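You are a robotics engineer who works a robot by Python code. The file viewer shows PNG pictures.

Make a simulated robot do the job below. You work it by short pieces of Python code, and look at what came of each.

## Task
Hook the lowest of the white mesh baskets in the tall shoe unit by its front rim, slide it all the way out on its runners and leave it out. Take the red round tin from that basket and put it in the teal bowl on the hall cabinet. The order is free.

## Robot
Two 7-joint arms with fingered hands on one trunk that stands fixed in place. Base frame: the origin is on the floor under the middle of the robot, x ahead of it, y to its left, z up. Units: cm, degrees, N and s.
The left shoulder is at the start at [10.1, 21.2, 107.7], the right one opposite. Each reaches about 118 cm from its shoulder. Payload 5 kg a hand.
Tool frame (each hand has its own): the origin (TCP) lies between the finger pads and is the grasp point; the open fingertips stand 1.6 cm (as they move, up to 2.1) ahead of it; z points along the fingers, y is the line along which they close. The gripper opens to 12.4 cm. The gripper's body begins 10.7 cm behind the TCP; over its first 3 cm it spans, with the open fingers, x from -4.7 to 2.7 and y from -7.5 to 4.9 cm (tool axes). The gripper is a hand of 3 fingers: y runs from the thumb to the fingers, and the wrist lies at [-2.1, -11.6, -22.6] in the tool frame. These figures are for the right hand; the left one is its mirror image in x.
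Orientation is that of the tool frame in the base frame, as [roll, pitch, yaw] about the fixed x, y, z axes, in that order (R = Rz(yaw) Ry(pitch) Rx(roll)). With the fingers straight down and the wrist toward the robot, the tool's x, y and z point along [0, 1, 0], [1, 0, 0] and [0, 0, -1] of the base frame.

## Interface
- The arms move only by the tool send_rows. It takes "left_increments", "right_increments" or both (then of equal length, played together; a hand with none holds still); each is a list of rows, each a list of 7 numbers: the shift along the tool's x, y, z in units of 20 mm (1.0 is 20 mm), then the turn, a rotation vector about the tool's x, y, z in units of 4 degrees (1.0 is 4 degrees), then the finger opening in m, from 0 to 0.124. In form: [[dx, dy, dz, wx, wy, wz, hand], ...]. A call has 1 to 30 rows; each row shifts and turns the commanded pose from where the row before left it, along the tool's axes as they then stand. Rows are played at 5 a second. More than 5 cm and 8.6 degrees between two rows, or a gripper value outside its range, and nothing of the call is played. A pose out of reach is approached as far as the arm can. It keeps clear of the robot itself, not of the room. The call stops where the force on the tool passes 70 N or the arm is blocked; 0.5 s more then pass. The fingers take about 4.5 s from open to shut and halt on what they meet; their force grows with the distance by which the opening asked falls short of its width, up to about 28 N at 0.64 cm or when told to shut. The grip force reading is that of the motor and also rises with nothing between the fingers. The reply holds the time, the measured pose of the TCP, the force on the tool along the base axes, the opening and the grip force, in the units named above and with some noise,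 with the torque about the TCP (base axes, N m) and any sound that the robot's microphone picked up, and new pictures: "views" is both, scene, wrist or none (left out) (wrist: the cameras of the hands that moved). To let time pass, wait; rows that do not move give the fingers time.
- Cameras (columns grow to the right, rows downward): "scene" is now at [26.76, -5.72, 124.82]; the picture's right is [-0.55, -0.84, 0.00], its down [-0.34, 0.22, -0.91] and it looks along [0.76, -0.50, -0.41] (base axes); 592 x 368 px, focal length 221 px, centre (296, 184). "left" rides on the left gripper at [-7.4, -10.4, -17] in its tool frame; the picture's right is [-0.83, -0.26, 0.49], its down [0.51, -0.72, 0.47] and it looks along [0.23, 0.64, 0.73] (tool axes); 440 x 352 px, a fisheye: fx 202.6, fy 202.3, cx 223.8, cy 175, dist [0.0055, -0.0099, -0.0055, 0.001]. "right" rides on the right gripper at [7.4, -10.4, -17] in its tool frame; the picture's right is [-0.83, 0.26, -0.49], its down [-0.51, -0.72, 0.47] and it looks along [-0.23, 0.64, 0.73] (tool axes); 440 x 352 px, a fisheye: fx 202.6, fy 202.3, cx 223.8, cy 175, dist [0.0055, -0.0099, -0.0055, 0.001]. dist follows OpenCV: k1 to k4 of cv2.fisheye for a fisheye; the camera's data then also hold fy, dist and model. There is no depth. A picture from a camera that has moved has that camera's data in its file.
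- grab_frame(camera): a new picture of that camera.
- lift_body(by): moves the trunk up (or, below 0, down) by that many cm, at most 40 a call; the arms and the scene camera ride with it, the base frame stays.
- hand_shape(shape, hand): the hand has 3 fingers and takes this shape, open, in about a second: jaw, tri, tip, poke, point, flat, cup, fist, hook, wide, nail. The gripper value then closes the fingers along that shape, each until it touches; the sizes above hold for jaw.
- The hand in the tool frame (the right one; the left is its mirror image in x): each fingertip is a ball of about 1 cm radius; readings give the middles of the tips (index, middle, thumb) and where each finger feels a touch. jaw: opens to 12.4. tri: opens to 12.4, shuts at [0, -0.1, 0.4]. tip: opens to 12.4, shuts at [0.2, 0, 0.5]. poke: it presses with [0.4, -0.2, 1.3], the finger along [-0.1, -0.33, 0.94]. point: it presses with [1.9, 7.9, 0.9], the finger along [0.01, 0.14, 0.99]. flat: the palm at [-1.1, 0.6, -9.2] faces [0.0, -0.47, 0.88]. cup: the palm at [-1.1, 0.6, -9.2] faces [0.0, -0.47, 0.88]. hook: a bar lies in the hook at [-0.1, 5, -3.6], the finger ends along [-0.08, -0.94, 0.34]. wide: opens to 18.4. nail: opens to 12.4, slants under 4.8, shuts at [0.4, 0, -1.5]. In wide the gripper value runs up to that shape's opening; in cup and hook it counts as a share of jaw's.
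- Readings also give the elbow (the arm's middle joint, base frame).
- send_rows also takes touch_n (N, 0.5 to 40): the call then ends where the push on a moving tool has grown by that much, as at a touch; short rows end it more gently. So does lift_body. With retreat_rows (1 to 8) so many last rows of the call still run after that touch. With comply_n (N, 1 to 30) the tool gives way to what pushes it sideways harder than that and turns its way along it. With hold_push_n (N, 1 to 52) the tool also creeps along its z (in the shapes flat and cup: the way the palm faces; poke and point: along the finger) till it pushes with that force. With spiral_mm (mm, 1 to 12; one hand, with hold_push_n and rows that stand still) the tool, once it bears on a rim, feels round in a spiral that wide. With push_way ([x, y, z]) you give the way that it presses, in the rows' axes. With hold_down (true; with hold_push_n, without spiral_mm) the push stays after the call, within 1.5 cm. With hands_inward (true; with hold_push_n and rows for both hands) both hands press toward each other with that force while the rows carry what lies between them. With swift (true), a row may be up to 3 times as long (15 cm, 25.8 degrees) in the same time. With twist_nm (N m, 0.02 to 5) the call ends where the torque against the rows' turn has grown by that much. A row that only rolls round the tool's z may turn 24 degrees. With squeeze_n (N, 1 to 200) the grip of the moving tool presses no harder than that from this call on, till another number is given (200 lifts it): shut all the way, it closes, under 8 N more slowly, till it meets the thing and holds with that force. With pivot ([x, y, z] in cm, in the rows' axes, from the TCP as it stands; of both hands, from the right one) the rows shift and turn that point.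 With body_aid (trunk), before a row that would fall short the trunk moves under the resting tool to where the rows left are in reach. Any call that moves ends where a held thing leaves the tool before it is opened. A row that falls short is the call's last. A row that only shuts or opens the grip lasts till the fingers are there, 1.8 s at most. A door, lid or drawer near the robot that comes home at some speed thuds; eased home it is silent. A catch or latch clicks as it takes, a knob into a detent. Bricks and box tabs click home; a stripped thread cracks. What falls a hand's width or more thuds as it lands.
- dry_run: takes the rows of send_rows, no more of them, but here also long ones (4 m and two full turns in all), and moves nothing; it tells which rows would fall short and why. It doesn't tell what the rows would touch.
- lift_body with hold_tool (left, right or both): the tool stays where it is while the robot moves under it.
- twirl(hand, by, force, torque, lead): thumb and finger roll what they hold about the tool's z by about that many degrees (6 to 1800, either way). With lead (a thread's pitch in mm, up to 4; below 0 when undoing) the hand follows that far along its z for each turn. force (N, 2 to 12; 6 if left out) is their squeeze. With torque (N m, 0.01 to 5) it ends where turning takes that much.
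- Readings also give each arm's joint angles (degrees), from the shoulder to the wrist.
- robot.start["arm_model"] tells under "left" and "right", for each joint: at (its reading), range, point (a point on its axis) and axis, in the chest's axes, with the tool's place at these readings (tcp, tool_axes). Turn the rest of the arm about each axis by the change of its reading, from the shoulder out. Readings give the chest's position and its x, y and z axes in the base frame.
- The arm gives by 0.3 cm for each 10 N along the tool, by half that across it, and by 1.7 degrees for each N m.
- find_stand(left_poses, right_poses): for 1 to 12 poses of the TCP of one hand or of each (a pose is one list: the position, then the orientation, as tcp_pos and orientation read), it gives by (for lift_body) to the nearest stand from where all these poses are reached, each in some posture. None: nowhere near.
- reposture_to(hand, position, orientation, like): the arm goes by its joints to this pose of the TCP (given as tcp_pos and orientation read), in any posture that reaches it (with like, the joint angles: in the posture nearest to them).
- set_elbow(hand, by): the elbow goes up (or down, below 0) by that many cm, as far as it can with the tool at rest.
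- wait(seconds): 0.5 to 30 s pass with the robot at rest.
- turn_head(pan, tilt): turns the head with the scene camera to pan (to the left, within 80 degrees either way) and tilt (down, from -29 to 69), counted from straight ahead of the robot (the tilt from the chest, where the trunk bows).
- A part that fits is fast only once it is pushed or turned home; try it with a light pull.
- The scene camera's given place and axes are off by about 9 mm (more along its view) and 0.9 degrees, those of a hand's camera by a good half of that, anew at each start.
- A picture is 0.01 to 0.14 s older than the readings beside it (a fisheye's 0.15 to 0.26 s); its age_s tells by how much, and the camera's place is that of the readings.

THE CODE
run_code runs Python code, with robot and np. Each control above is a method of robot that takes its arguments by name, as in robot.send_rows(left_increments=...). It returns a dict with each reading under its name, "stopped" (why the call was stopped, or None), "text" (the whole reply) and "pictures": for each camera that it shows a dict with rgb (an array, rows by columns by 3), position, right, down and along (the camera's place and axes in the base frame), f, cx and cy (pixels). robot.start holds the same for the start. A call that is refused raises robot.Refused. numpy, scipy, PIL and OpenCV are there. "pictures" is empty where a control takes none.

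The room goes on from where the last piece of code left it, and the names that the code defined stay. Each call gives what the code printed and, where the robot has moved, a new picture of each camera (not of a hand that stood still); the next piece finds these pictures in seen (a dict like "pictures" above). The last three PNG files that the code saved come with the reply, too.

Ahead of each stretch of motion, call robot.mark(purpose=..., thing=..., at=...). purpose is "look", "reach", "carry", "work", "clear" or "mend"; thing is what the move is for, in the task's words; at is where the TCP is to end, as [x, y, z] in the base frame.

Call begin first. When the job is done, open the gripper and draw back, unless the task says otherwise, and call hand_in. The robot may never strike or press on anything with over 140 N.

Request:
begin()

```text
The code runs in /workdir/runs/start0.
time: 0.0
left_tcp_pos: [83.35, -0.99, 132.81]
left_orientation: [-180.0, 0.0, 90.0]
left_force: [0.0, 0.2, 0.6]
left_ft_torque: [0.0, 0.01, 0.02]
left_width: 12.37
left_gripper_force: 0.1
left_shape: jaw
left_fingertips: [[-0.89, 7.06, 0.41], [1.59, 7.1, 0.49], [-0.03, -7.16, 0.19]]
left_joint angles: [141.3, 8.4, -44.8, 67.5, 49.8, -115.2, 40.5]
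left_elbow: [55.88, 25.52, 122.15]
right_tcp_pos: [59.96, -62.34, 130.26]
right_orientation: [-180.0, 0.0, 90.1]
right_force: [-1.4, 0.3, -0.6]
right_ft_torque: [0.03, -0.04, -0.01]
right_width: 12.39
right_gripper_force: 0.1
right_shape: jaw
right_fingertips: [[0.92, 7.09, 0.36], [-1.54, 7.2, 0.5], [-0.02, -7.13, 0.2]]
right_joint angles: [40.0, 112.2, 29.8, 83.7, 108.9, -86.4, 4.9]
right_elbow: [12.02, -64.66, 127.21]
trunk travel left (down, up): [-26.5, 29.8]
chest position: [8.45, 0.03, 108.86]
chest axes: [[0.8025, -0.0002, -0.5966], [0.0002, 1.0, 0.0], [0.5966, -0.0001, 0.8025]]
head pan, tilt: [-33.3, 24.0]
at 0 s; pictures: scene, right, left
```

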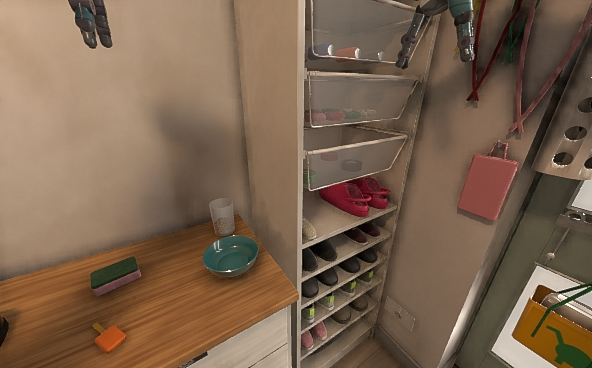

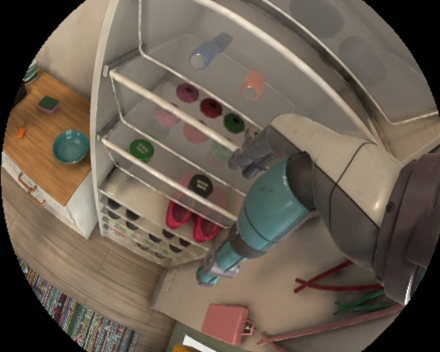

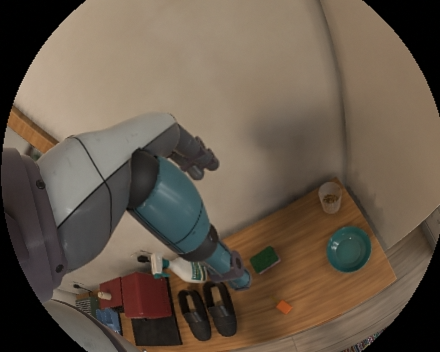

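```python
from PIL import Image
import json
S=robot.start
print([k for k in S.keys()])
for k,p in S['pictures'].items():
    print(k,{a:(b if a!='rgb' else b.shape) for a,b in p.items()})
print(S['arm_model'])
def save(p,name,box=None,s=3):
    im=Image.fromarray(np.asarray(p['rgb'] if isinstance(p,dict) else p).astype(np.uint8))
    if box: im=im.crop(box)
    im=im.resize((int(im.width*s),int(im.height*s)),Image.BICUBIC)
    im.save(name)
P0=S['pictures']
save(P0['scene'],'s.png',None,3)
save(P0['right'],'r.png',None,3)
save(P0['left'],'l.png',None,3)
```

```text
['stopped', 'text', 'time', 'left_tcp_pos', 'left_orientation', 'left_force', 'left_ft_torque', 'left_width', 'left_gripper_force', 'left_shape', 'left_fingertips', 'left_joint angles', 'left_elbow', 'right_tcp_pos', 'right_orientation', 'right_force', 'right_ft_torque', 'right_width', 'right_gripper_force', 'right_shape', 'right_fingertips', 'right_joint angles', 'right_elbow', 'trunk travel left (down, up)', 'chest position', 'chest axes', 'head pan, tilt', 'pictures', 'arm_model']
scene {'position': array([ 26.76,  -5.72, 124.82]), 'right': array([-0.5489, -0.8359,  0.    ]), 'down': array([-0.3399,  0.2232, -0.9136]), 'along': array([ 0.7636, -0.5015, -0.4067]), 'f': 221.4, 'cx': 296.0, 'cy': 184.0, 'age_s': 0.128, 'rgb': (368, 592, 3)}
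right {'position': array([ 49.65, -54.96, 147.38]), 'right': array([ 0.2615, -0.8294,  0.4937]), 'down': array([-0.7216, -0.5076, -0.4708]), 'along': array([ 0.6411, -0.2332, -0.7312]), 'f': 202.6, 'cx': 223.8, 'cy': 175.0, 'fy': 202.3, 'dist': array([ 0.0055, -0.0099, -0.0055,  0.001 ]), 'model': 'fisheye', 'age_s': 0.219, 'rgb': (352, 440, 3)}
left {'position': array([ 72.96,  -8.47, 149.96]), 'right': array([-0.2613, -0.8309, -0.4912]), 'down': array([-0.722 ,  0.506 , -0.4719]), 'along': array([ 0.6406,  0.2312, -0.7323]), 'f': 202.6, 'cx': 223.8, 'cy': 175.0, 'fy': 202.3, 'dist': array([ 0.0055, -0.0099, -0.0055,  0.001 ]), 'model': 'fisheye', 'age_s': 0.255, 'rgb': (352, 440, 3)}
{'left': {'at': [141.26, 8.43, -44.83, 67.48, 49.83, -115.17, 40.52], 'range': [[-66.0, 170.0], [-23.0, 147.0], [-147.0, 147.0], [2.0, 144.0], [-164.0, 164.0], [-115.0, 115.0], [-172.0, 172.0]], 'point': [[2.0, 12.79, 0.0], [2.0, 21.17, 0.0], [10.88, 23.28, 11.07], [29.86, 25.68, 38.79], [29.56, 18.81, 51.65], [23.13, 1.15, 75.07], [28.4, 1.15, 73.52]], 'axis': [[0.0, -1.0, 0.0], [-0.78, 0.0, 0.6258], [-0.619, -0.1465, -0.7716], [0.6149, -0.7015, -0.3601], [0.2142, 0.5881, -0.7799], [-0.1833, -0.7601, -0.6235], [-0.9594, 0.0002, 0.2819]], 'slides': [False, False, False, False, False, False, False], 'tcp': [45.87, -0.98, 63.88], 'tool_axes': [[0.0002, 1.0, 0.0001], [0.8026, -0.0002, 0.5966], [0.5966, 0.0, -0.8026]]}, 'right': {'at': [39.97, 112.16, 29.79, 83.71, 108.86, -86.38, 4.88], 'range': [[-66.0, 170.0], [-23.0, 147.0], [-147.0, 147.0], [2.0, 144.0], [-164.0, 164.0], [-115.0, 115.0], [-172.0, 172.0]], 'point': [[2.0, -12.8, 0.0], [2.0, -21.17, 0.0], [-1.48, -34.47, 4.15], [-8.26, -64.81, 17.09], [-4.46, -66.99, 31.0], [5.78, -64.45, 59.12], [11.06, -64.45, 57.57]], 'axis': [[0.0, -1.0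, 0.0], [-0.7664, 0.0, -0.6423], [-0.2422, -0.9262, 0.289], [-0.8971, 0.3273, 0.2969], [0.3408, 0.0847, 0.9363], [0.0238, -0.9964, 0.0815], [0.9595, -0.0001, -0.2818]], 'slides': [False, False, False, False, False, False, False], 'tcp': [28.53, -62.32, 47.93], 'tool_axes': [[0.0001, 1.0, 0.0001], [0.8025, -0.0002, 0.5967], [0.5967, 0.0, -0.8025]]}}
at 0 s; pictures: s.png, r.png, l.png
```

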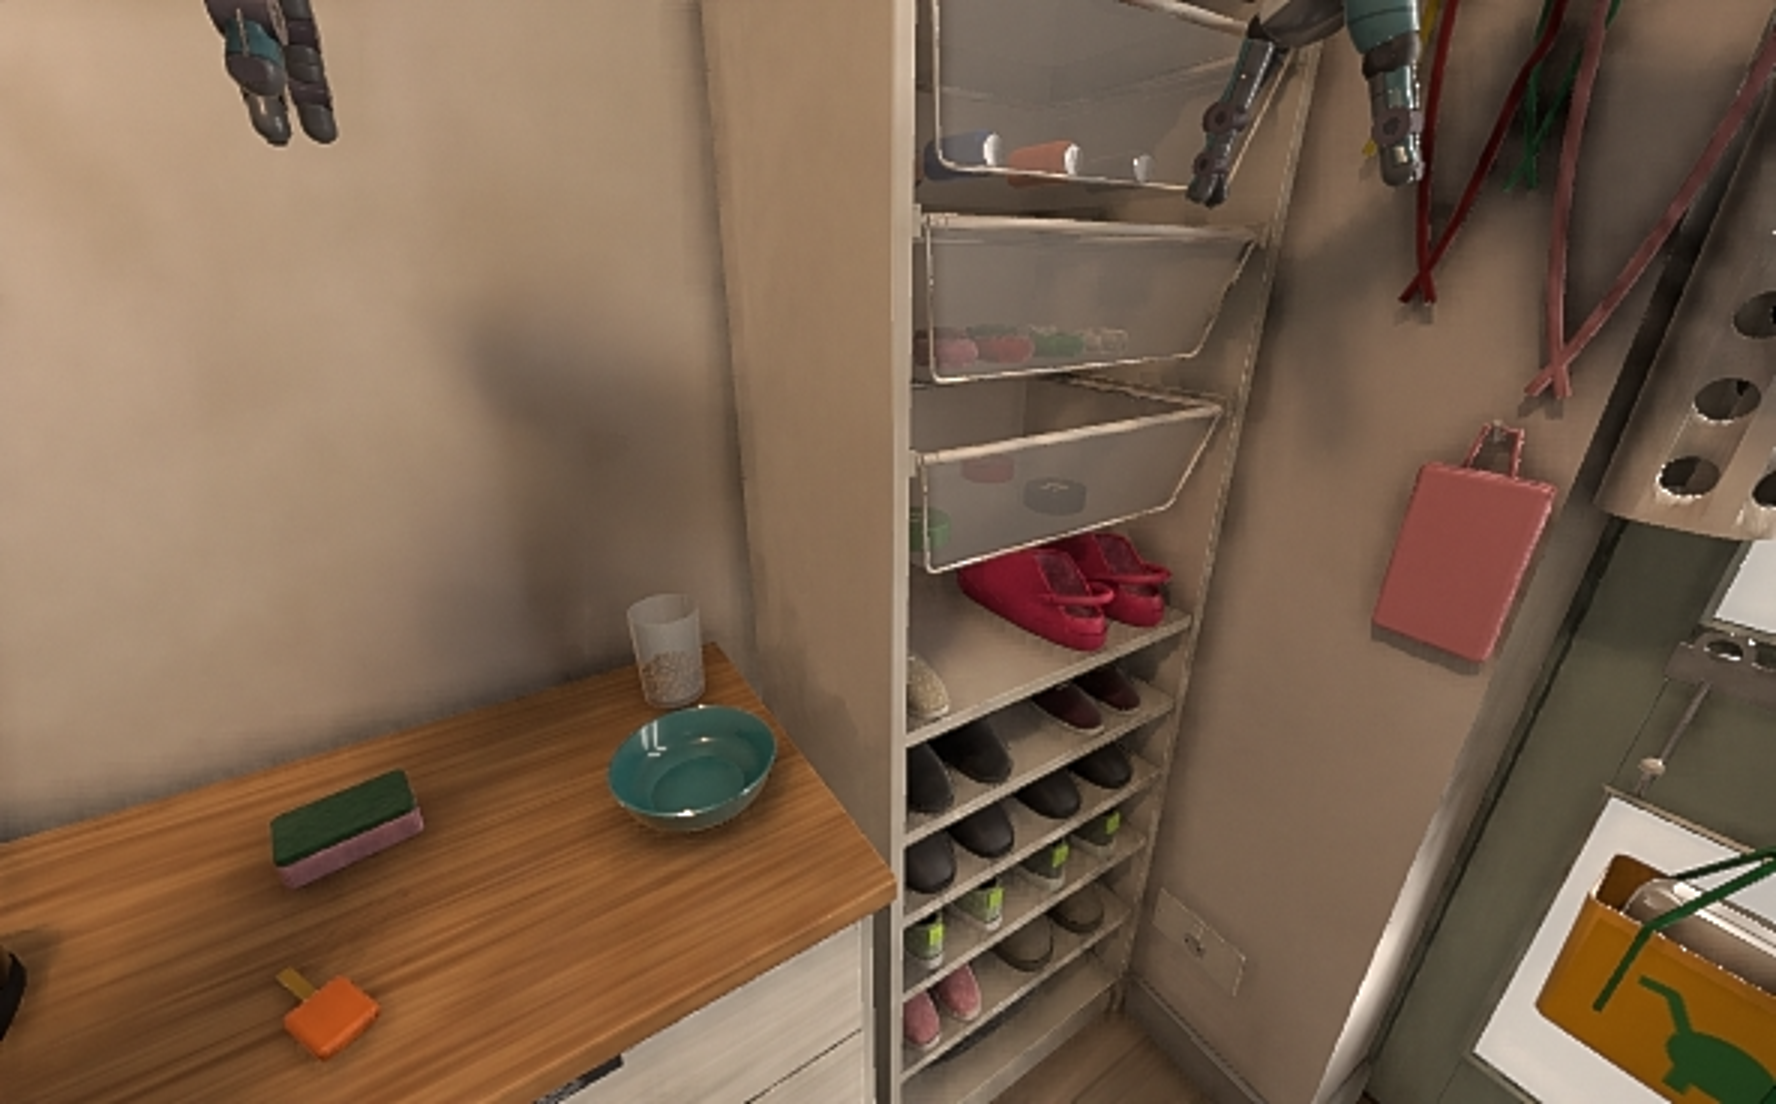

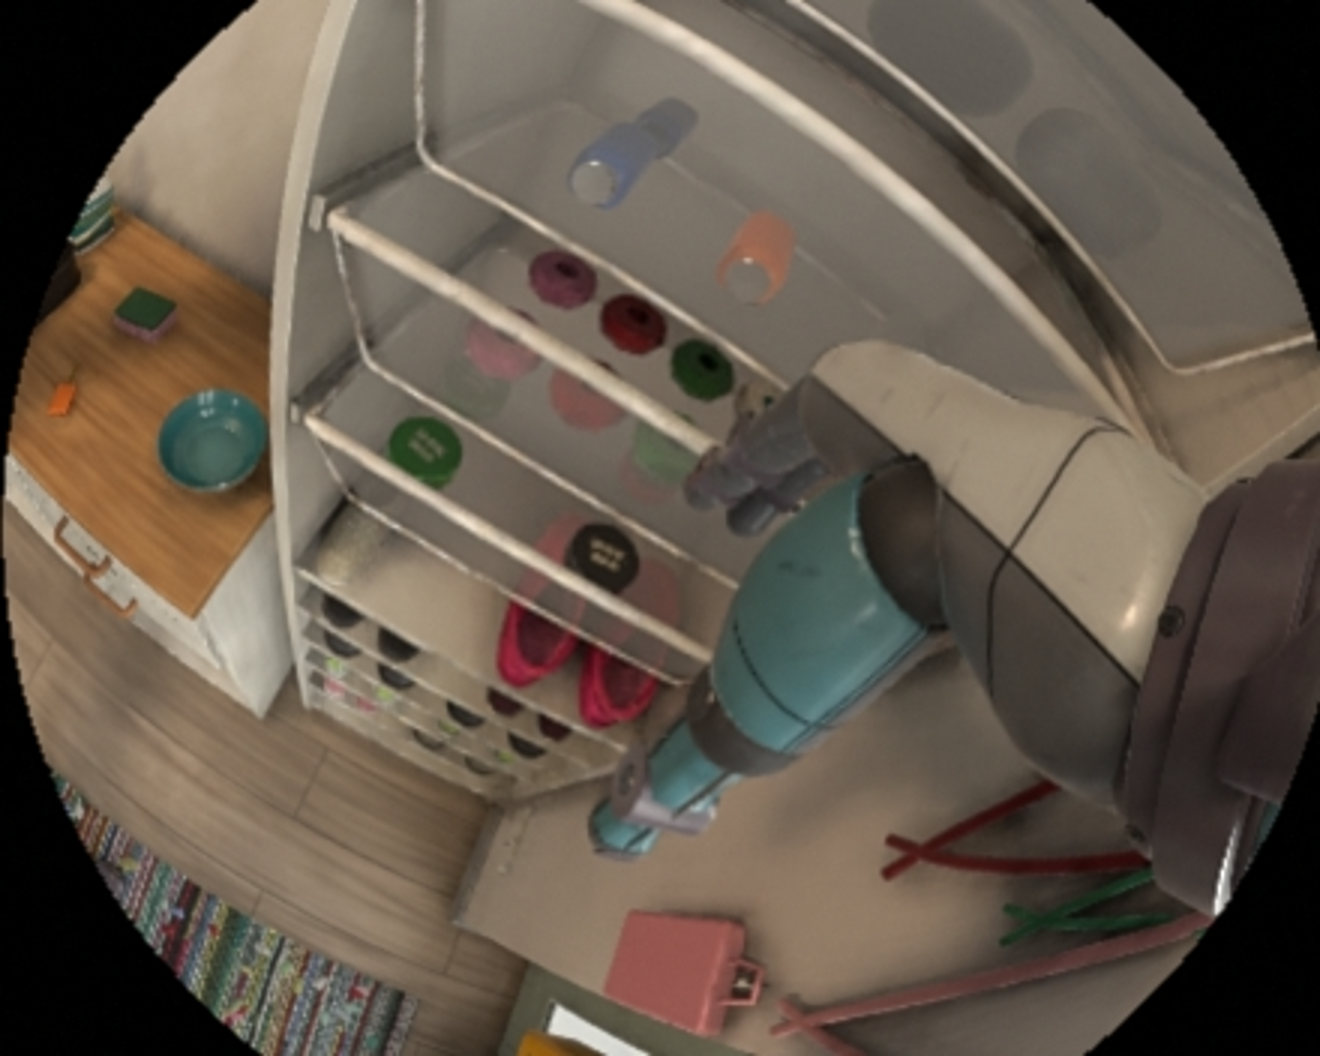

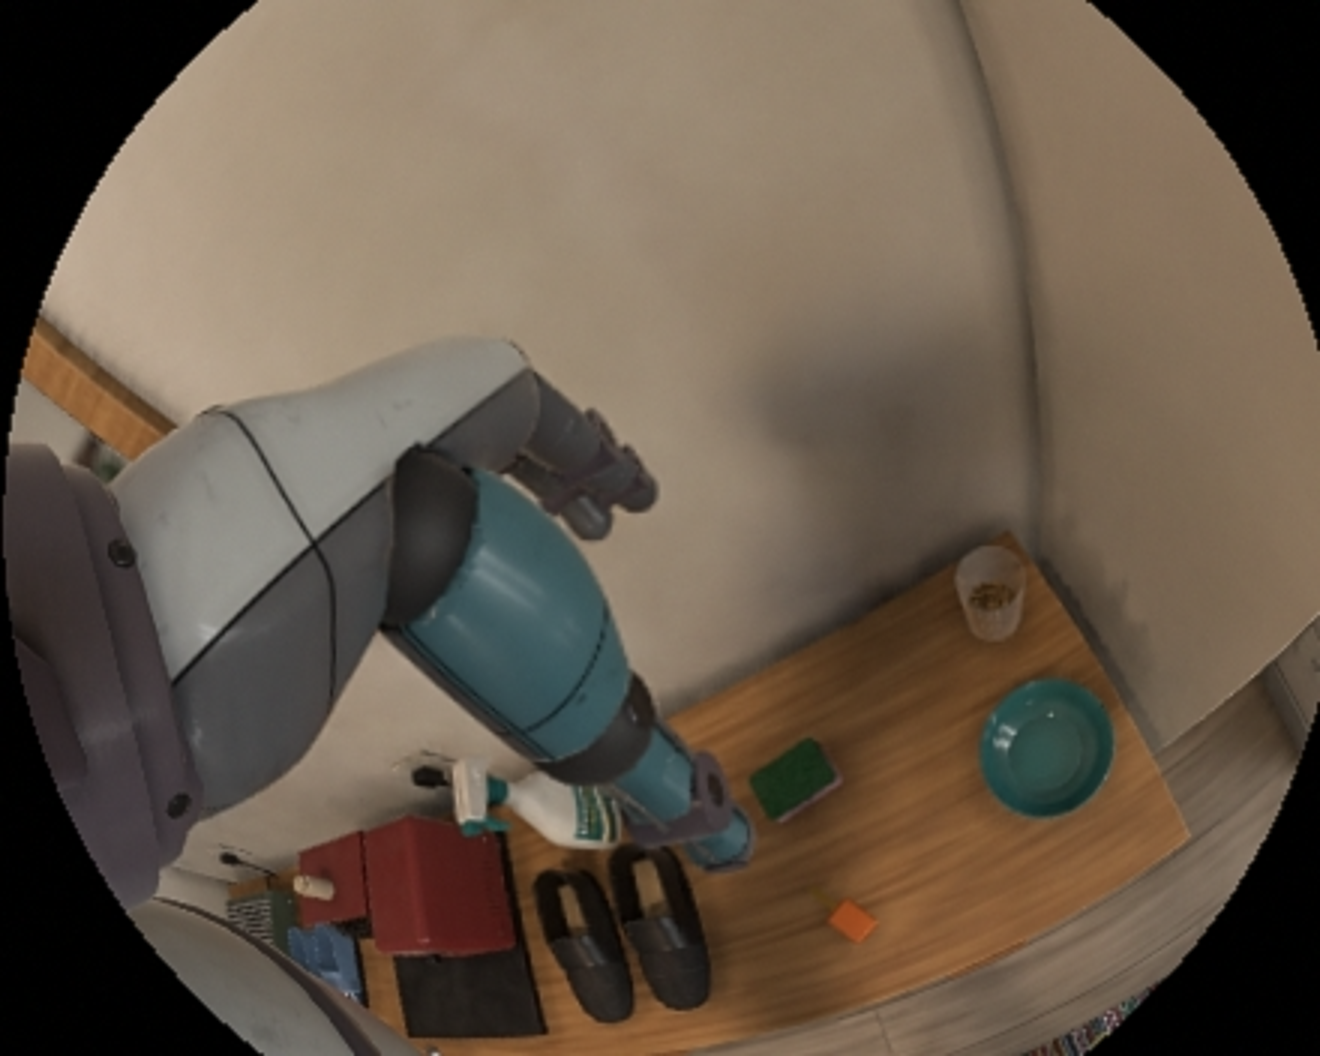

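```python
import cv2
from scipy.spatial.transform import Rotation as Rot
def ray(p,u,v):
    if p.get('model')=='fisheye':
        K=np.array([[p['f'],0,p['cx']],[0,p['fy'],p['cy']],[0,0,1.]])
        xd=(u-p['cx'])/p['f']; yd=(v-p['cy'])/p['fy']; td=np.hypot(xd,yd); k=p['dist']; t=td
        for _ in range(20):
            t-= (t*(1+k[0]*t**2+k[1]*t**4+k[2]*t**6+k[3]*t**8)-td)/(1+3*k[0]*t**2+5*k[1]*t**4+7*k[2]*t**6+9*k[3]*t**8)
        c=np.array([np.sin(t)*xd/max(td,1e-9),np.sin(t)*yd/max(td,1e-9),np.cos(t)])
    else:
        c=np.array([(u-p['cx'])/p['f'],(v-p['cy'])/p['f'],1.])
    d=c[0]*np.array(p['right'])+c[1]*np.array(p['down'])+c[2]*np.array(p['along'])
    return np.array(p['position'],float),d/np.linalg.norm(d)
def proj(p,X):
    d=np.array(X,float)-p['position']
    c=np.array([d@p['right'],d@p['down'],d@p['along']])
    if p.get('model')=='fisheye':
        r=np.hypot(c[0],c[1]); t=np.arctan2(r,c[2]); k=p['dist']
        td=t*(1+k[0]*t**2+k[1]*t**4+k[2]*t**6+k[3]*t**8)
        return np.array([p['cx']+p['f']*td*c[0]/r,p['cy']+p['fy']*td*c[1]/r])
    return np.array([p['cx']+p['f']*c[0]/c[2],p['cy']+p['f']*c[1]/c[2]])
def tri(*rs):
    A=np.zeros((3,3));b=np.zeros(3)
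    for o,d in rs:
        M=np.eye(3)-np.outer(d,d);A+=M;b+=M@o
    X=np.linalg.solve(A,b)
    return X.round(1),[round(float(np.linalg.norm(np.cross(X-o,d))),2) for o,d in rs]
def onplane(r,ax,val):
    o,d=r; return (o+d*(val-o[ax])/d[ax]).round(1)
def r3(p,u,v,s=3,off=(0,0)): return ray(p,(u+.5)/s-.5+off[0],(v+.5)/s-.5+off[1])
s,r,l=P0['scene'],P0['right'],P0['left']
print('rim1 left',tri(r3(s,921,461),r3(r,313,423)))
print('rim2 left',tri(r3(s,927,220),r3(r,335,222)))
print('b1 bottom left',tri(r3(s,929,571),r3(r,348,494)))
print('b2 bottom left',tri(r3(s,936,381),r3(r,368,362)))
print('b3 bottom left',tri(r3(s,942,166),r3(r,426,163)))
print('black tin top',tri(r3(s,1055,486),r3(r,605,555)))
print('green tin top',tri(r3(s,920,518),r3(r,425,447)))
print('red tin top',tri(r3(s,987,462),r3(r,650,470)))
print('bowl',tri(r3(s,693,760),r3(r,212,440),r3(l,1046,747)))
print('cab corner',tri(r3(s,895,880),r3(r,194,614),r3(l,1188,835)))
print('cab back corner',tri(r3(s,715,644),r3(l,1009,531)))
print('sponge',tri(r3(s,344,815),r3(r,146,308),r3(l,793,776)))
print('orange',tri(r3(s,331,1012),r3(r,62,398),r3(l,852,921)))
print('glass top',tri(r3(s,663,610),r3(l,990,575)))
print('pink bag tl',tri(r3(s,1423,465),r3(r,742,922)))
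print('pink bag bl',tri(r3(s,1373,622),r3(r,628,912)))
save(s,'s.png',(290,60,440,220),8)
save(r,'r.png',(80,50,280,250),6)
```

```text
rim1 left (array([ 72.8, -38.6, 109. ]), [0.71, 0.71])
rim2 left (array([ 72.3, -38.8, 127.7]), [0.34, 0.34])
b1 bottom left (array([ 75.3, -41.2,  96.9]), [1.2, 1.2])
b2 bottom left (array([ 74.9, -41.5, 115.5]), [0.95, 0.95])
b3 bottom left (array([ 74.7, -41.9, 131.7]), [0.43, 0.43])
black tin top (array([ 82.2, -65.3,  99.6]), [1.46, 1.46])
green tin top (array([ 82.4, -45.1,  99.6]), [1.3, 1.3])
red tin top (array([ 95.5, -66.1,  99.3]), [1.34, 1.34])
bowl (array([ 79.6, -17.2,  81.1]), [0.82, 0.86, 0.05])
cab corner (array([ 61.3, -28. ,  76.5]), [1.12, 1.28, 0.2])
cab back corner (array([106.8, -28.8,  75.3]), [0.38, 0.38])
sponge (array([90.8, 10.4, 80. ]), [0.53, 0.7, 0.27])
orange (array([71.8, 10.3, 78.2]), [0.47, 0.7, 0.29])
glass top (array([ 98.2, -20.8,  87.2]), [0.27, 0.27])
pink bag tl (array([ 53. , -85.6, 105.5]), [1.76, 1.76])
pink bag bl (array([ 52.4, -84. ,  88.3]), [1.89, 1.89])
at 0 s; pictures: s.png, r.png
```

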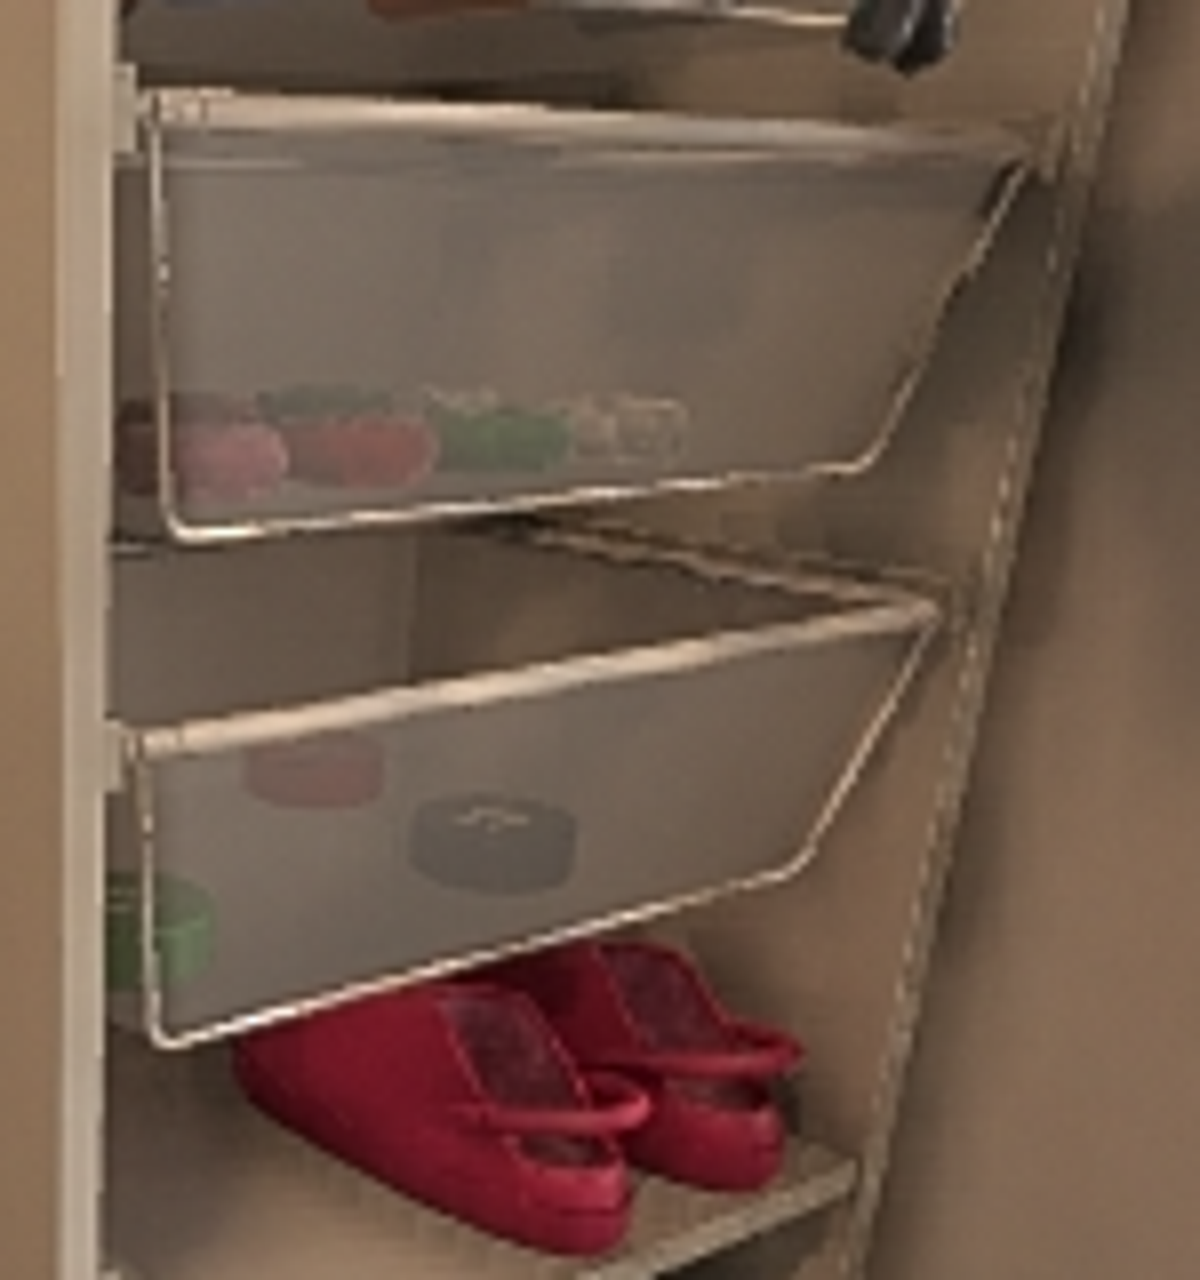

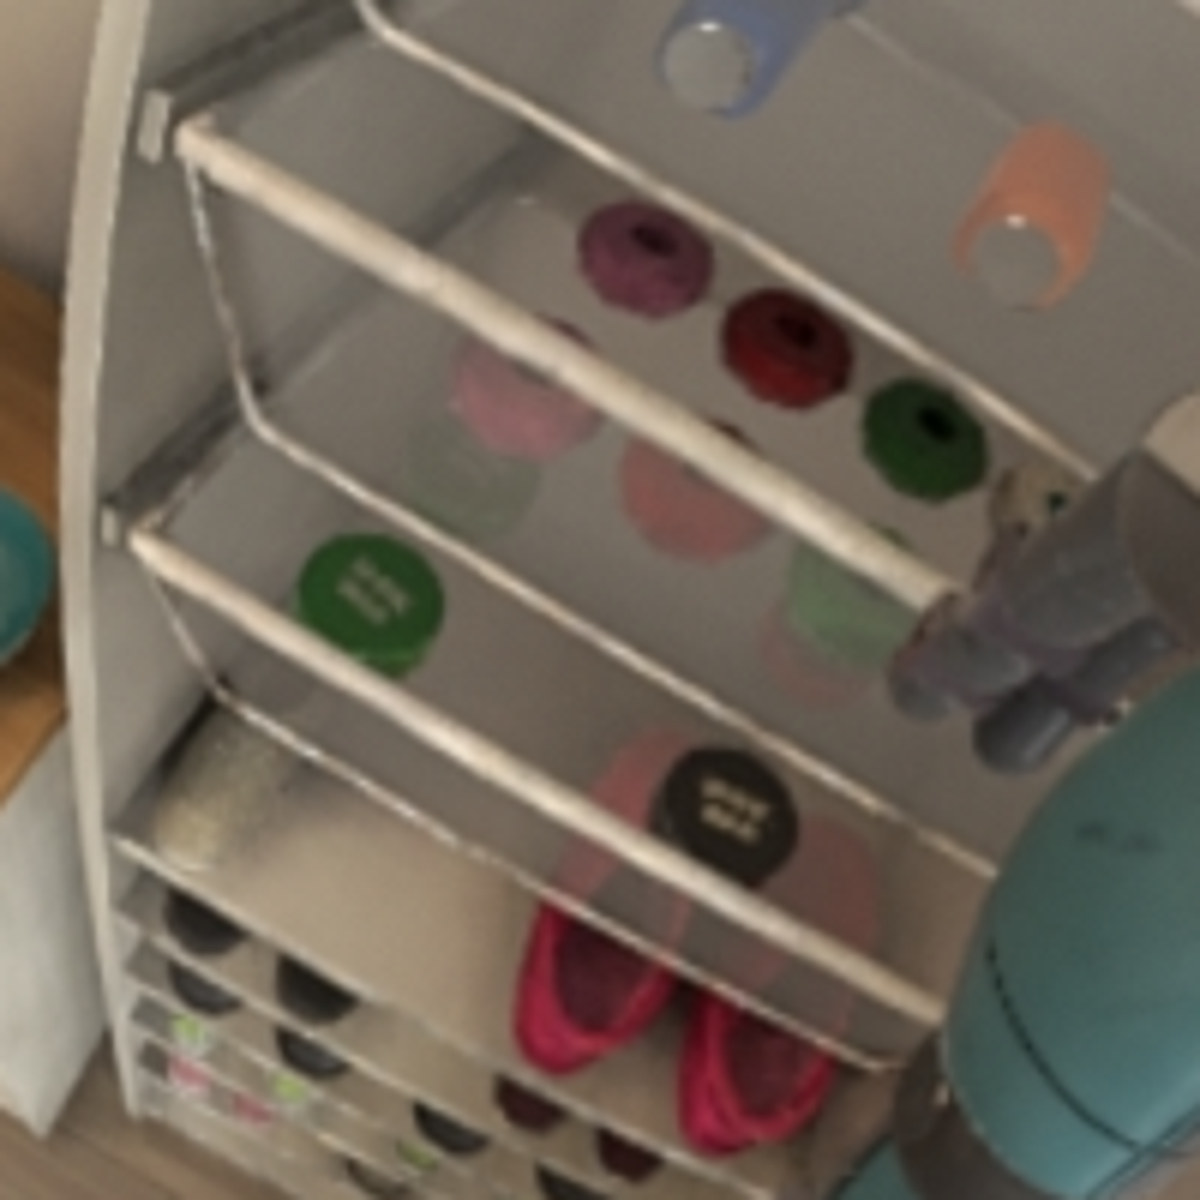

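```python
from PIL import ImageDraw
def Rm(o): return Rot.from_euler('xyz',o,degrees=True).as_matrix()
def tips(R_,h):
    return np.array(R_[h+'_tcp_pos'])+np.array(R_[h+'_fingertips'])@Rm(R_[h+'_orientation']).T
def overlay(p,name,pts,box=None,s=3,rad=None):
    im=Image.fromarray(np.asarray(p['rgb']).astype(np.uint8))
    if box: im=im.crop(box)
    else: box=(0,0)
    im=im.resize((im.width*s,im.height*s),Image.BICUBIC)
    d=ImageDraw.Draw(im)
    for X in pts:
        u,v=proj(p,X); u=(u-box[0]+.5)*s-.5; v=(v-box[1]+.5)*s-.5
        q=2 if rad is None else rad*p['f']/np.linalg.norm(np.array(X)-p['position'])*s
        d.ellipse([u-q,v-q,u+q,v+q],outline=(0,255,0)); d.point([u,v],fill=(255,0,0))
    if name: im.save(name)
    return im
def avg(cam,n=6):
    fs=[robot.grab_frame(camera=cam)['pictures'][cam] for _ in range(n)]
    p=dict(fs[-1]); p['rgb']=np.mean([f['rgb'] for f in fs],0); return p
sA,rA,lA=avg('scene',3),avg('right',3),avg('left',3)
print(sA['position'],sA['along'],rA['position'],rA['along'])
a=overlay(sA,None,tips(S,'right'),(380,0,490,80),8,1)
b=overlay(sA,None,tips(S,'left'),(50,0,130,80),8,1)
im=Image.new('RGB',(a.width+b.width,a.height));im.paste(a,(0,0));im.paste(b,(a.width,0));im.save('s.png')
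overlay(rA,'r.png',tips(S,'right'),(170,110,310,310),5,1)
for h in('right','left'): print([proj(sA,x).round(1) for x in tips(S,h)])
```

```text
[ 26.76  -5.72 124.82] [ 0.7636 -0.5015 -0.4067] [ 49.65 -54.96 147.38] [ 0.6411 -0.2332 -0.7312]
[array([391.5,  63.7]), array([396.9,  64.8]), array([454.4,  58. ])]
[array([102.3,  43.3]), array([85.9, 42.6]), array([82.5, 26.8])]
at 0 s; pictures: s.png, r.png
```

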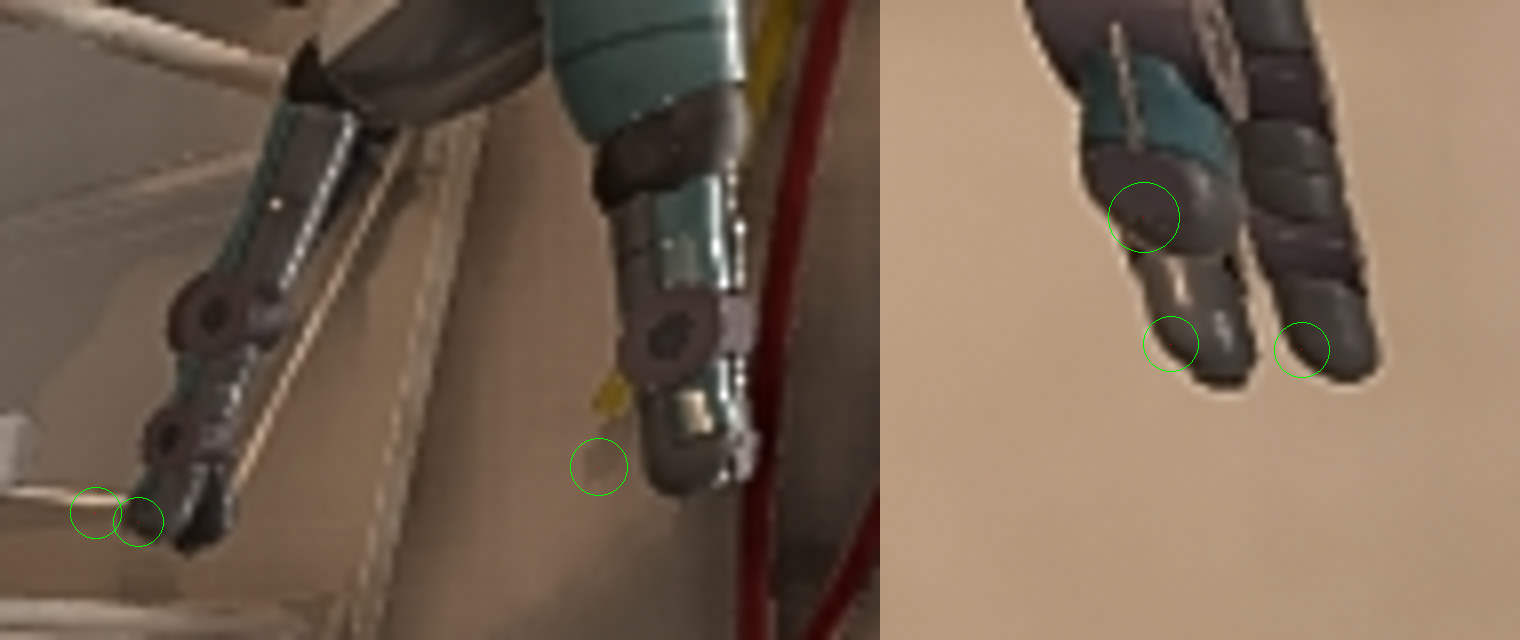

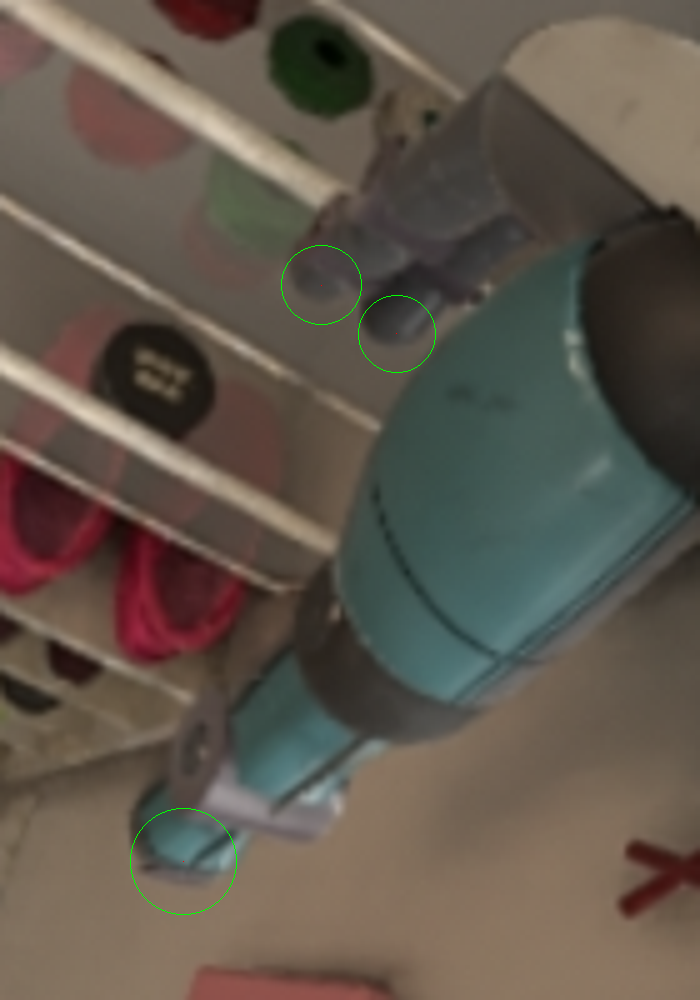

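```python
from scipy.optimize import least_squares
def corr(p,c):
    q=dict(p); A=np.array([p['right'],p['down'],p['along']]).T
    q['position']=p['position']+A@c[:3]
    B=A@Rot.from_rotvec(np.radians(c[3:6])).as_matrix()
    q['right'],q['down'],q['along']=B.T; return q
def px(u,v,s=3,off=(0,0)): return np.array([(u+.5)/s-.5+off[0],(v+.5)/s-.5+off[1]])
so=(290,60); ro=(80,50)
views={'s':('scene',s),'r':('right',r),'l':('left',l)}
obs={
'rim1L':[('s',px(140,745,8,so)),('r',px(143,540,6,ro))],
'rim2L':[('s',px(155,105,8,so)),('r',px(192,140,6,ro))],
'b1L':[('s',px(163,1044,8,so)),('r',px(221,692,6,ro))],
'b1R':[('s',px(795,874,8,so)),('r',px(880,1067,6,ro))],
'b2L':[('s',px(178,535,8,so)),('r',px(258,426,6,ro))],
'b3L':[('s',px(942,166)),('r',px(378,28,6,ro))],
'black':[('s',px(493,818,8,so)),('r',px(730,809,6,ro))],
'bowl':[('s',px(693,761)),('r',px(212,439)),('l',px(1046,747))],
'cabF':[('s',px(895,880)),('r',px(194,614)),('l',px(1188,835))],
'cabB':[('s',px(715,644)),('l',px(1009,531))],
'sponge':[('s',px(344,815)),('r',px(146,308)),('l',px(793,776))],
'orange':[('s',px(331,1012)),('r',px(62,398)),('l',px(852,921))],
'glass':[('s',px(663,610)),('l',px(990,575))],
'bagTL':[('s',px(1423,465)),('r',px(742,922))],
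'bagBL':[('s',px(1373,622)),('r',px(628,912))],
'bagBR':[('s',px(1484,660)),('r',px(607,995))],
}
tr,tl=tips(S,'right'),tips(S,'left')
known=[('s',tr[0],(399.6,63.6),1),('s',tr[1],(404.3,64.8),1),('s',tr[2],(465.2,57.3),1),
('s',tl[0],(107.3,43.3),1),('s',tl[1],(91.8,43.9),1),('s',tl[2],(88.9,26.8),1.5),
('r',tr[0],(234,163.2),2.5),('r',tr[1],(248.8,172),2.5),('r',tr[2],(206,276.6),3)]
def bundle():
    names=list(obs)
    X0=[tri(*[ray(views[v][1],*uv) for v,uv in obs[n]])[0] for n in names]
    ci={'scene':0,'right':1,'left':2}
    sig=np.array([[.6,.6,1,.6,.6,.6],[.35,.35,.5,.35,.35,.35],[.35,.35,.5,.35,.35,.35]])
    def f(x):
        C=x[:18].reshape(3,6); X=x[18:].reshape(-1,3)
        V={k:corr(p,C[ci[c]]) for k,(c,p) in views.items()}
        res=[(C/sig).ravel()]
        for n,Xn in zip(names,X):
            for v,uv in obs[n]: res.append((proj(V[v],Xn)-uv)/.7)
        for v,Xk,uv,sg in known: res.append((proj(V[v],Xk)-uv)/sg)
        return np.concatenate(res)
    o=least_squares(f,np.r_[np.zeros(18),np.ravel(X0)],loss='soft_l1',f_scale=2)
    C=o.x[:18].reshape(3,6); print(C.round(2),'rms',np.sqrt(np.mean(o.fun**2)))
    PT=dict(zip(names,o.x[18:].reshape(-1,3)))
    for n in names: print(n,PT[n].round(1))
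    return {k:C[i] for k,i in ci.items()},PT
CAL,PT=bundle()
sc,rc,lc=corr(s,CAL['scene']),corr(r,CAL['right']),corr(l,CAL['left'])
print('rim1R',onplane(ray(sc,*px(935,607,8,so)),0,PT['rim1L'][0]),onplane(ray(sc,*px(935,607,8,so)),2,PT['rim1L'][2]))
print('rim1 r',onplane(ray(rc,*px(930,1005,6,ro)),2,PT['rim1L'][2]),onplane(ray(rc,*px(550,795,6,ro)),2,PT['rim1L'][2]))
print('red',tri(ray(sc,*px(315,770,8,so)),ray(rc,*px(820,650,6,ro))))
```

```text
[[-0.51  0.03  1.04  0.58 -0.88 -0.2 ]
 [ 0.05  0.18 -0.77 -0.55 -0.11  0.12]
 [-0.17  0.08 -0.05 -0.15 -0.23 -0.01]] rms 0.4132517442767804
rim1L [ 72.9 -37.8 109.2]
rim2L [ 72.8 -37.9 127.5]
b1L [ 75.5 -40.8  96.9]
b1R [ 75.9 -77.9  96.2]
b2L [ 75.4 -40.7 115.3]
b3L [ 75.7 -41.1 131.4]
black [ 83.1 -64.9  99.4]
bowl [ 79.5 -16.7  81.8]
cabF [ 61.3 -27.5  77.4]
cabB [105.9 -27.3  77.5]
sponge [90.4 10.7 80.6]
orange [71.5 10.3 79.2]
glass [ 97.6 -19.7  88.7]
bagTL [ 53.5 -84.9 106. ]
bagBL [ 52.8 -83.1  89.1]
bagBR [ 43.4 -83.8  89.1]
rim1R [ 72.9 -80.1 109.1] [ 72.5 -79.6 109.2]
rim1 r [ 72.7 -73.5 109.2] [ 72.6 -56.4 109.2]
red (array([ 97. , -66.2,  98. ]), [0.1, 0.1])
at 0 s; pictures: none, as the robot has not moved
```

```python
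def Rpitch(a,yaw=0):
    a=np.radians(a)
    z=np.array([np.cos(a),0,-np.sin(a)]); y=np.array([np.sin(a),0,np.cos(a)]); x=np.cross(y,z)
    return Rot.from_euler('z',yaw,degrees=True).as_matrix()@np.array([x,y,z]).T
def eul(R): return Rot.from_matrix(R).as_euler('xyz',degrees=True)
def rows_from(p0,R0,poses,grip):
    out=[];p=np.array(p0,float);R=R0
    g=np.broadcast_to(grip,(len(poses),))
    for (q,Q),gi in zip(poses,g):
        d=R.T@(np.array(q)-p)/2; w=np.degrees(Rot.from_matrix(R.T@Q).as_rotvec())/4
        out.append([*map(float,d),*map(float,w),float(gi)]); p=np.array(q,float);R=Q
    return out
def cur(R_,h='right'): return np.array(R_[h+'_tcp_pos']),Rm(R_[h+'_orientation'])
robot.mark(purpose='reach',thing='front rim of the lowest white mesh basket',at=[74.9,-59,103.4])
L=robot.hand_shape(shape='hook',hand='right')
print(L['text'])
p0,R0=cur(L)
R15=Rpitch(15); bar=np.array([-0.1,5,-3.6])
hk=np.array([72.8,-59,109.2])-R15@bar; print(hk)
d=robot.dry_run(right_increments=rows_from(p0,R0,[(hk+[-7,0,5],R15),(hk+[0,0,4],R15),(hk,R15),(hk+[-15,0,0],R15),(hk+[-25,0,0],R15),(hk+[-33,0,0],R15)],0.124))
print(d['text'])
g=robot.grab_frame(camera='scene')['pictures']['scene']
overlay(corr(g,CAL['scene']),'s.png',list(tips(L,'right'))+[p0+R0@bar],(370,0,500,90),8,1)
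```

```text
time: 1.6
left_tcp_pos: [83.34, -0.97, 132.81]
left_orientation: [-180.0, 0.0, 90.0]
left_force: [0.7, -0.5, -0.6]
left_ft_torque: [0.01, -0.03, 0.01]
left_width: 12.37
left_gripper_force: 0.1
left_shape: jaw
left_fingertips: [[-0.89, 7.06, 0.41], [1.59, 7.1, 0.49], [-0.03, -7.16, 0.19]]
left_joint angles: [141.3, 8.4, -44.8, 67.5, 49.8, -115.2, 40.5]
left_elbow: [55.88, 25.52, 122.15]
right_tcp_pos: [59.96, -62.33, 130.26]
right_orientation: [-180.0, 0.0, 90.1]
right_force: [-0.2, -0.7, 0.0]
right_ft_torque: [0.03, 0.01, -0.01]
right_width: 3.99
right_gripper_force: 0.0
right_shape: hook
right_fingertips: [[1.14, 4.3, -2.09], [-1.52, 4.78, -1.18], [6.04, 6.13, -5.23]]
right_joint angles: [40.0, 112.2, 29.8, 83.7, 108.9, -86.4, 4.9]
right_elbow: [12.21, -64.54, 127.36]
trunk travel left (down, up): [-26.5, 29.8]
chest position: [8.45, 0.03, 108.86]
chest axes: [[0.8026, 0.0, -0.5966], [0.0, 1.0, 0.0], [0.5966, 0.0, 0.8026]]
head pan, tilt: [-33.3, 24.0]
[ 74.98323775 -58.9        103.43862231]
every row is in reach
right fingertips at the last pose, as now bent (base frame): [[41.2, -57.6, 108.2], [42.1, -60.3, 108.5], [38.5, -52.7, 110.8]]
at 2 s; pictures: scene, right, s.png
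```

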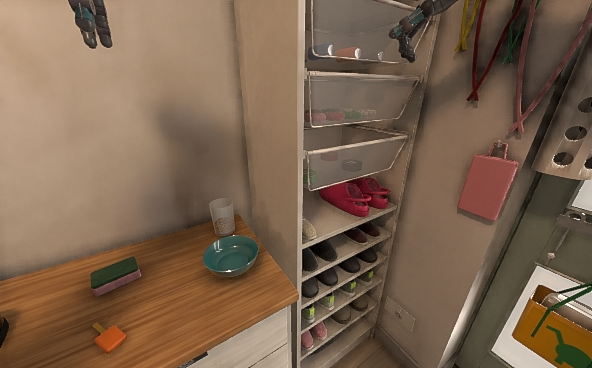

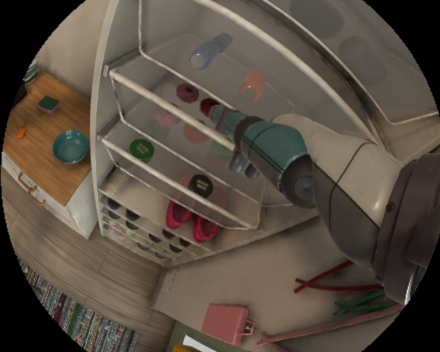

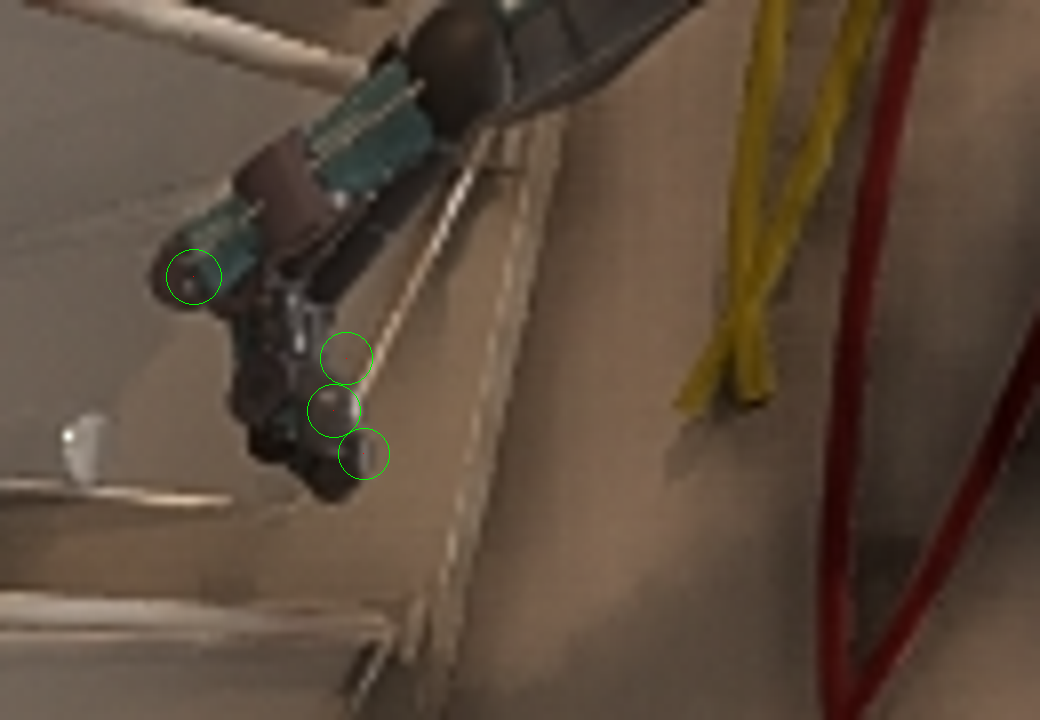

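```python
from scipy.spatial.transform import Slerp
def ease(n): t=np.arange(1,n+1)/n; return t*t*(3-2*t)
idx=np.array([0,4.3,-2.09])   # point level with the index tip
p0,R0=cur(L)
a0=p0+R0@idx; a1=np.array([68.0,-59,111.6]); R1=Rpitch(8)
sl=Slerp([0,1],Rot.from_matrix([R0,R1]))
poses=[]
for t in ease(16):
    R=sl(t).as_matrix(); poses.append((a0+(a1-a0)*t-R@idx,R))
print(max((q+R@np.array(c))[0] for q,R in poses for c in([0,9.3,-3],[0,8.3,-1.3],[0,4.8,-.2])))
r_hook0=seen['right']
L=robot.send_rows(right_increments=rows_from(p0,R0,poses,0.124))
def show(L,h='right'):
    print('stopped',L['stopped'],'t',L['time'])
    print('\n'.join(x for x in L['text'].split('\n') if not x.startswith(('left' if h=='right' else 'right','chest axes','time','head'))))
show(L)
s1,r1=avg('scene',3),avg('right',3)
rim=[[72.8,y,109.2] for y in np.linspace(-38,-80,15)]; wire=[[75.4,y,115.3] for y in np.linspace(-41,-77,13)]
overlay(corr(s1,CAL['scene']),'s.png',rim+wire+list(tips(L,'right')),(290,100,470,240),7)
overlay(corr(r1,CAL['right']),'r.png',rim+wire+list(tips(L,'right')),None,3)
```

```text
69.9411932004016
stopped None t 5.2
right_tcp_pos: [69.49, -58.98, 107.23]
right_orientation: [98.1, -0.1, 89.9]
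right_force: [0.7, 0.0, -0.8]
right_ft_torque: [0.0, 0.06, 0.02]
right_width: 3.99
right_gripper_force: 0.0
right_shape: hook
right_fingertips: [[1.27, 4.27, -2.04], [-1.47, 4.69, -1.22], [6.23, 5.91, -5.16]]
right_joint angles: [40.8, 32.0, 38.8, 117.2, 79.4, -23.7, -34.5]
right_elbow: [15.96, -48.17, 68.76]
right joints allow a turn about the tool's z of: [270.0, -210.0]
trunk travel left (down, up): [-26.5, 29.8]
chest position: [8.45, 0.03, 108.83]
at 5 s; pictures: scene, right, s.png, r.png
```

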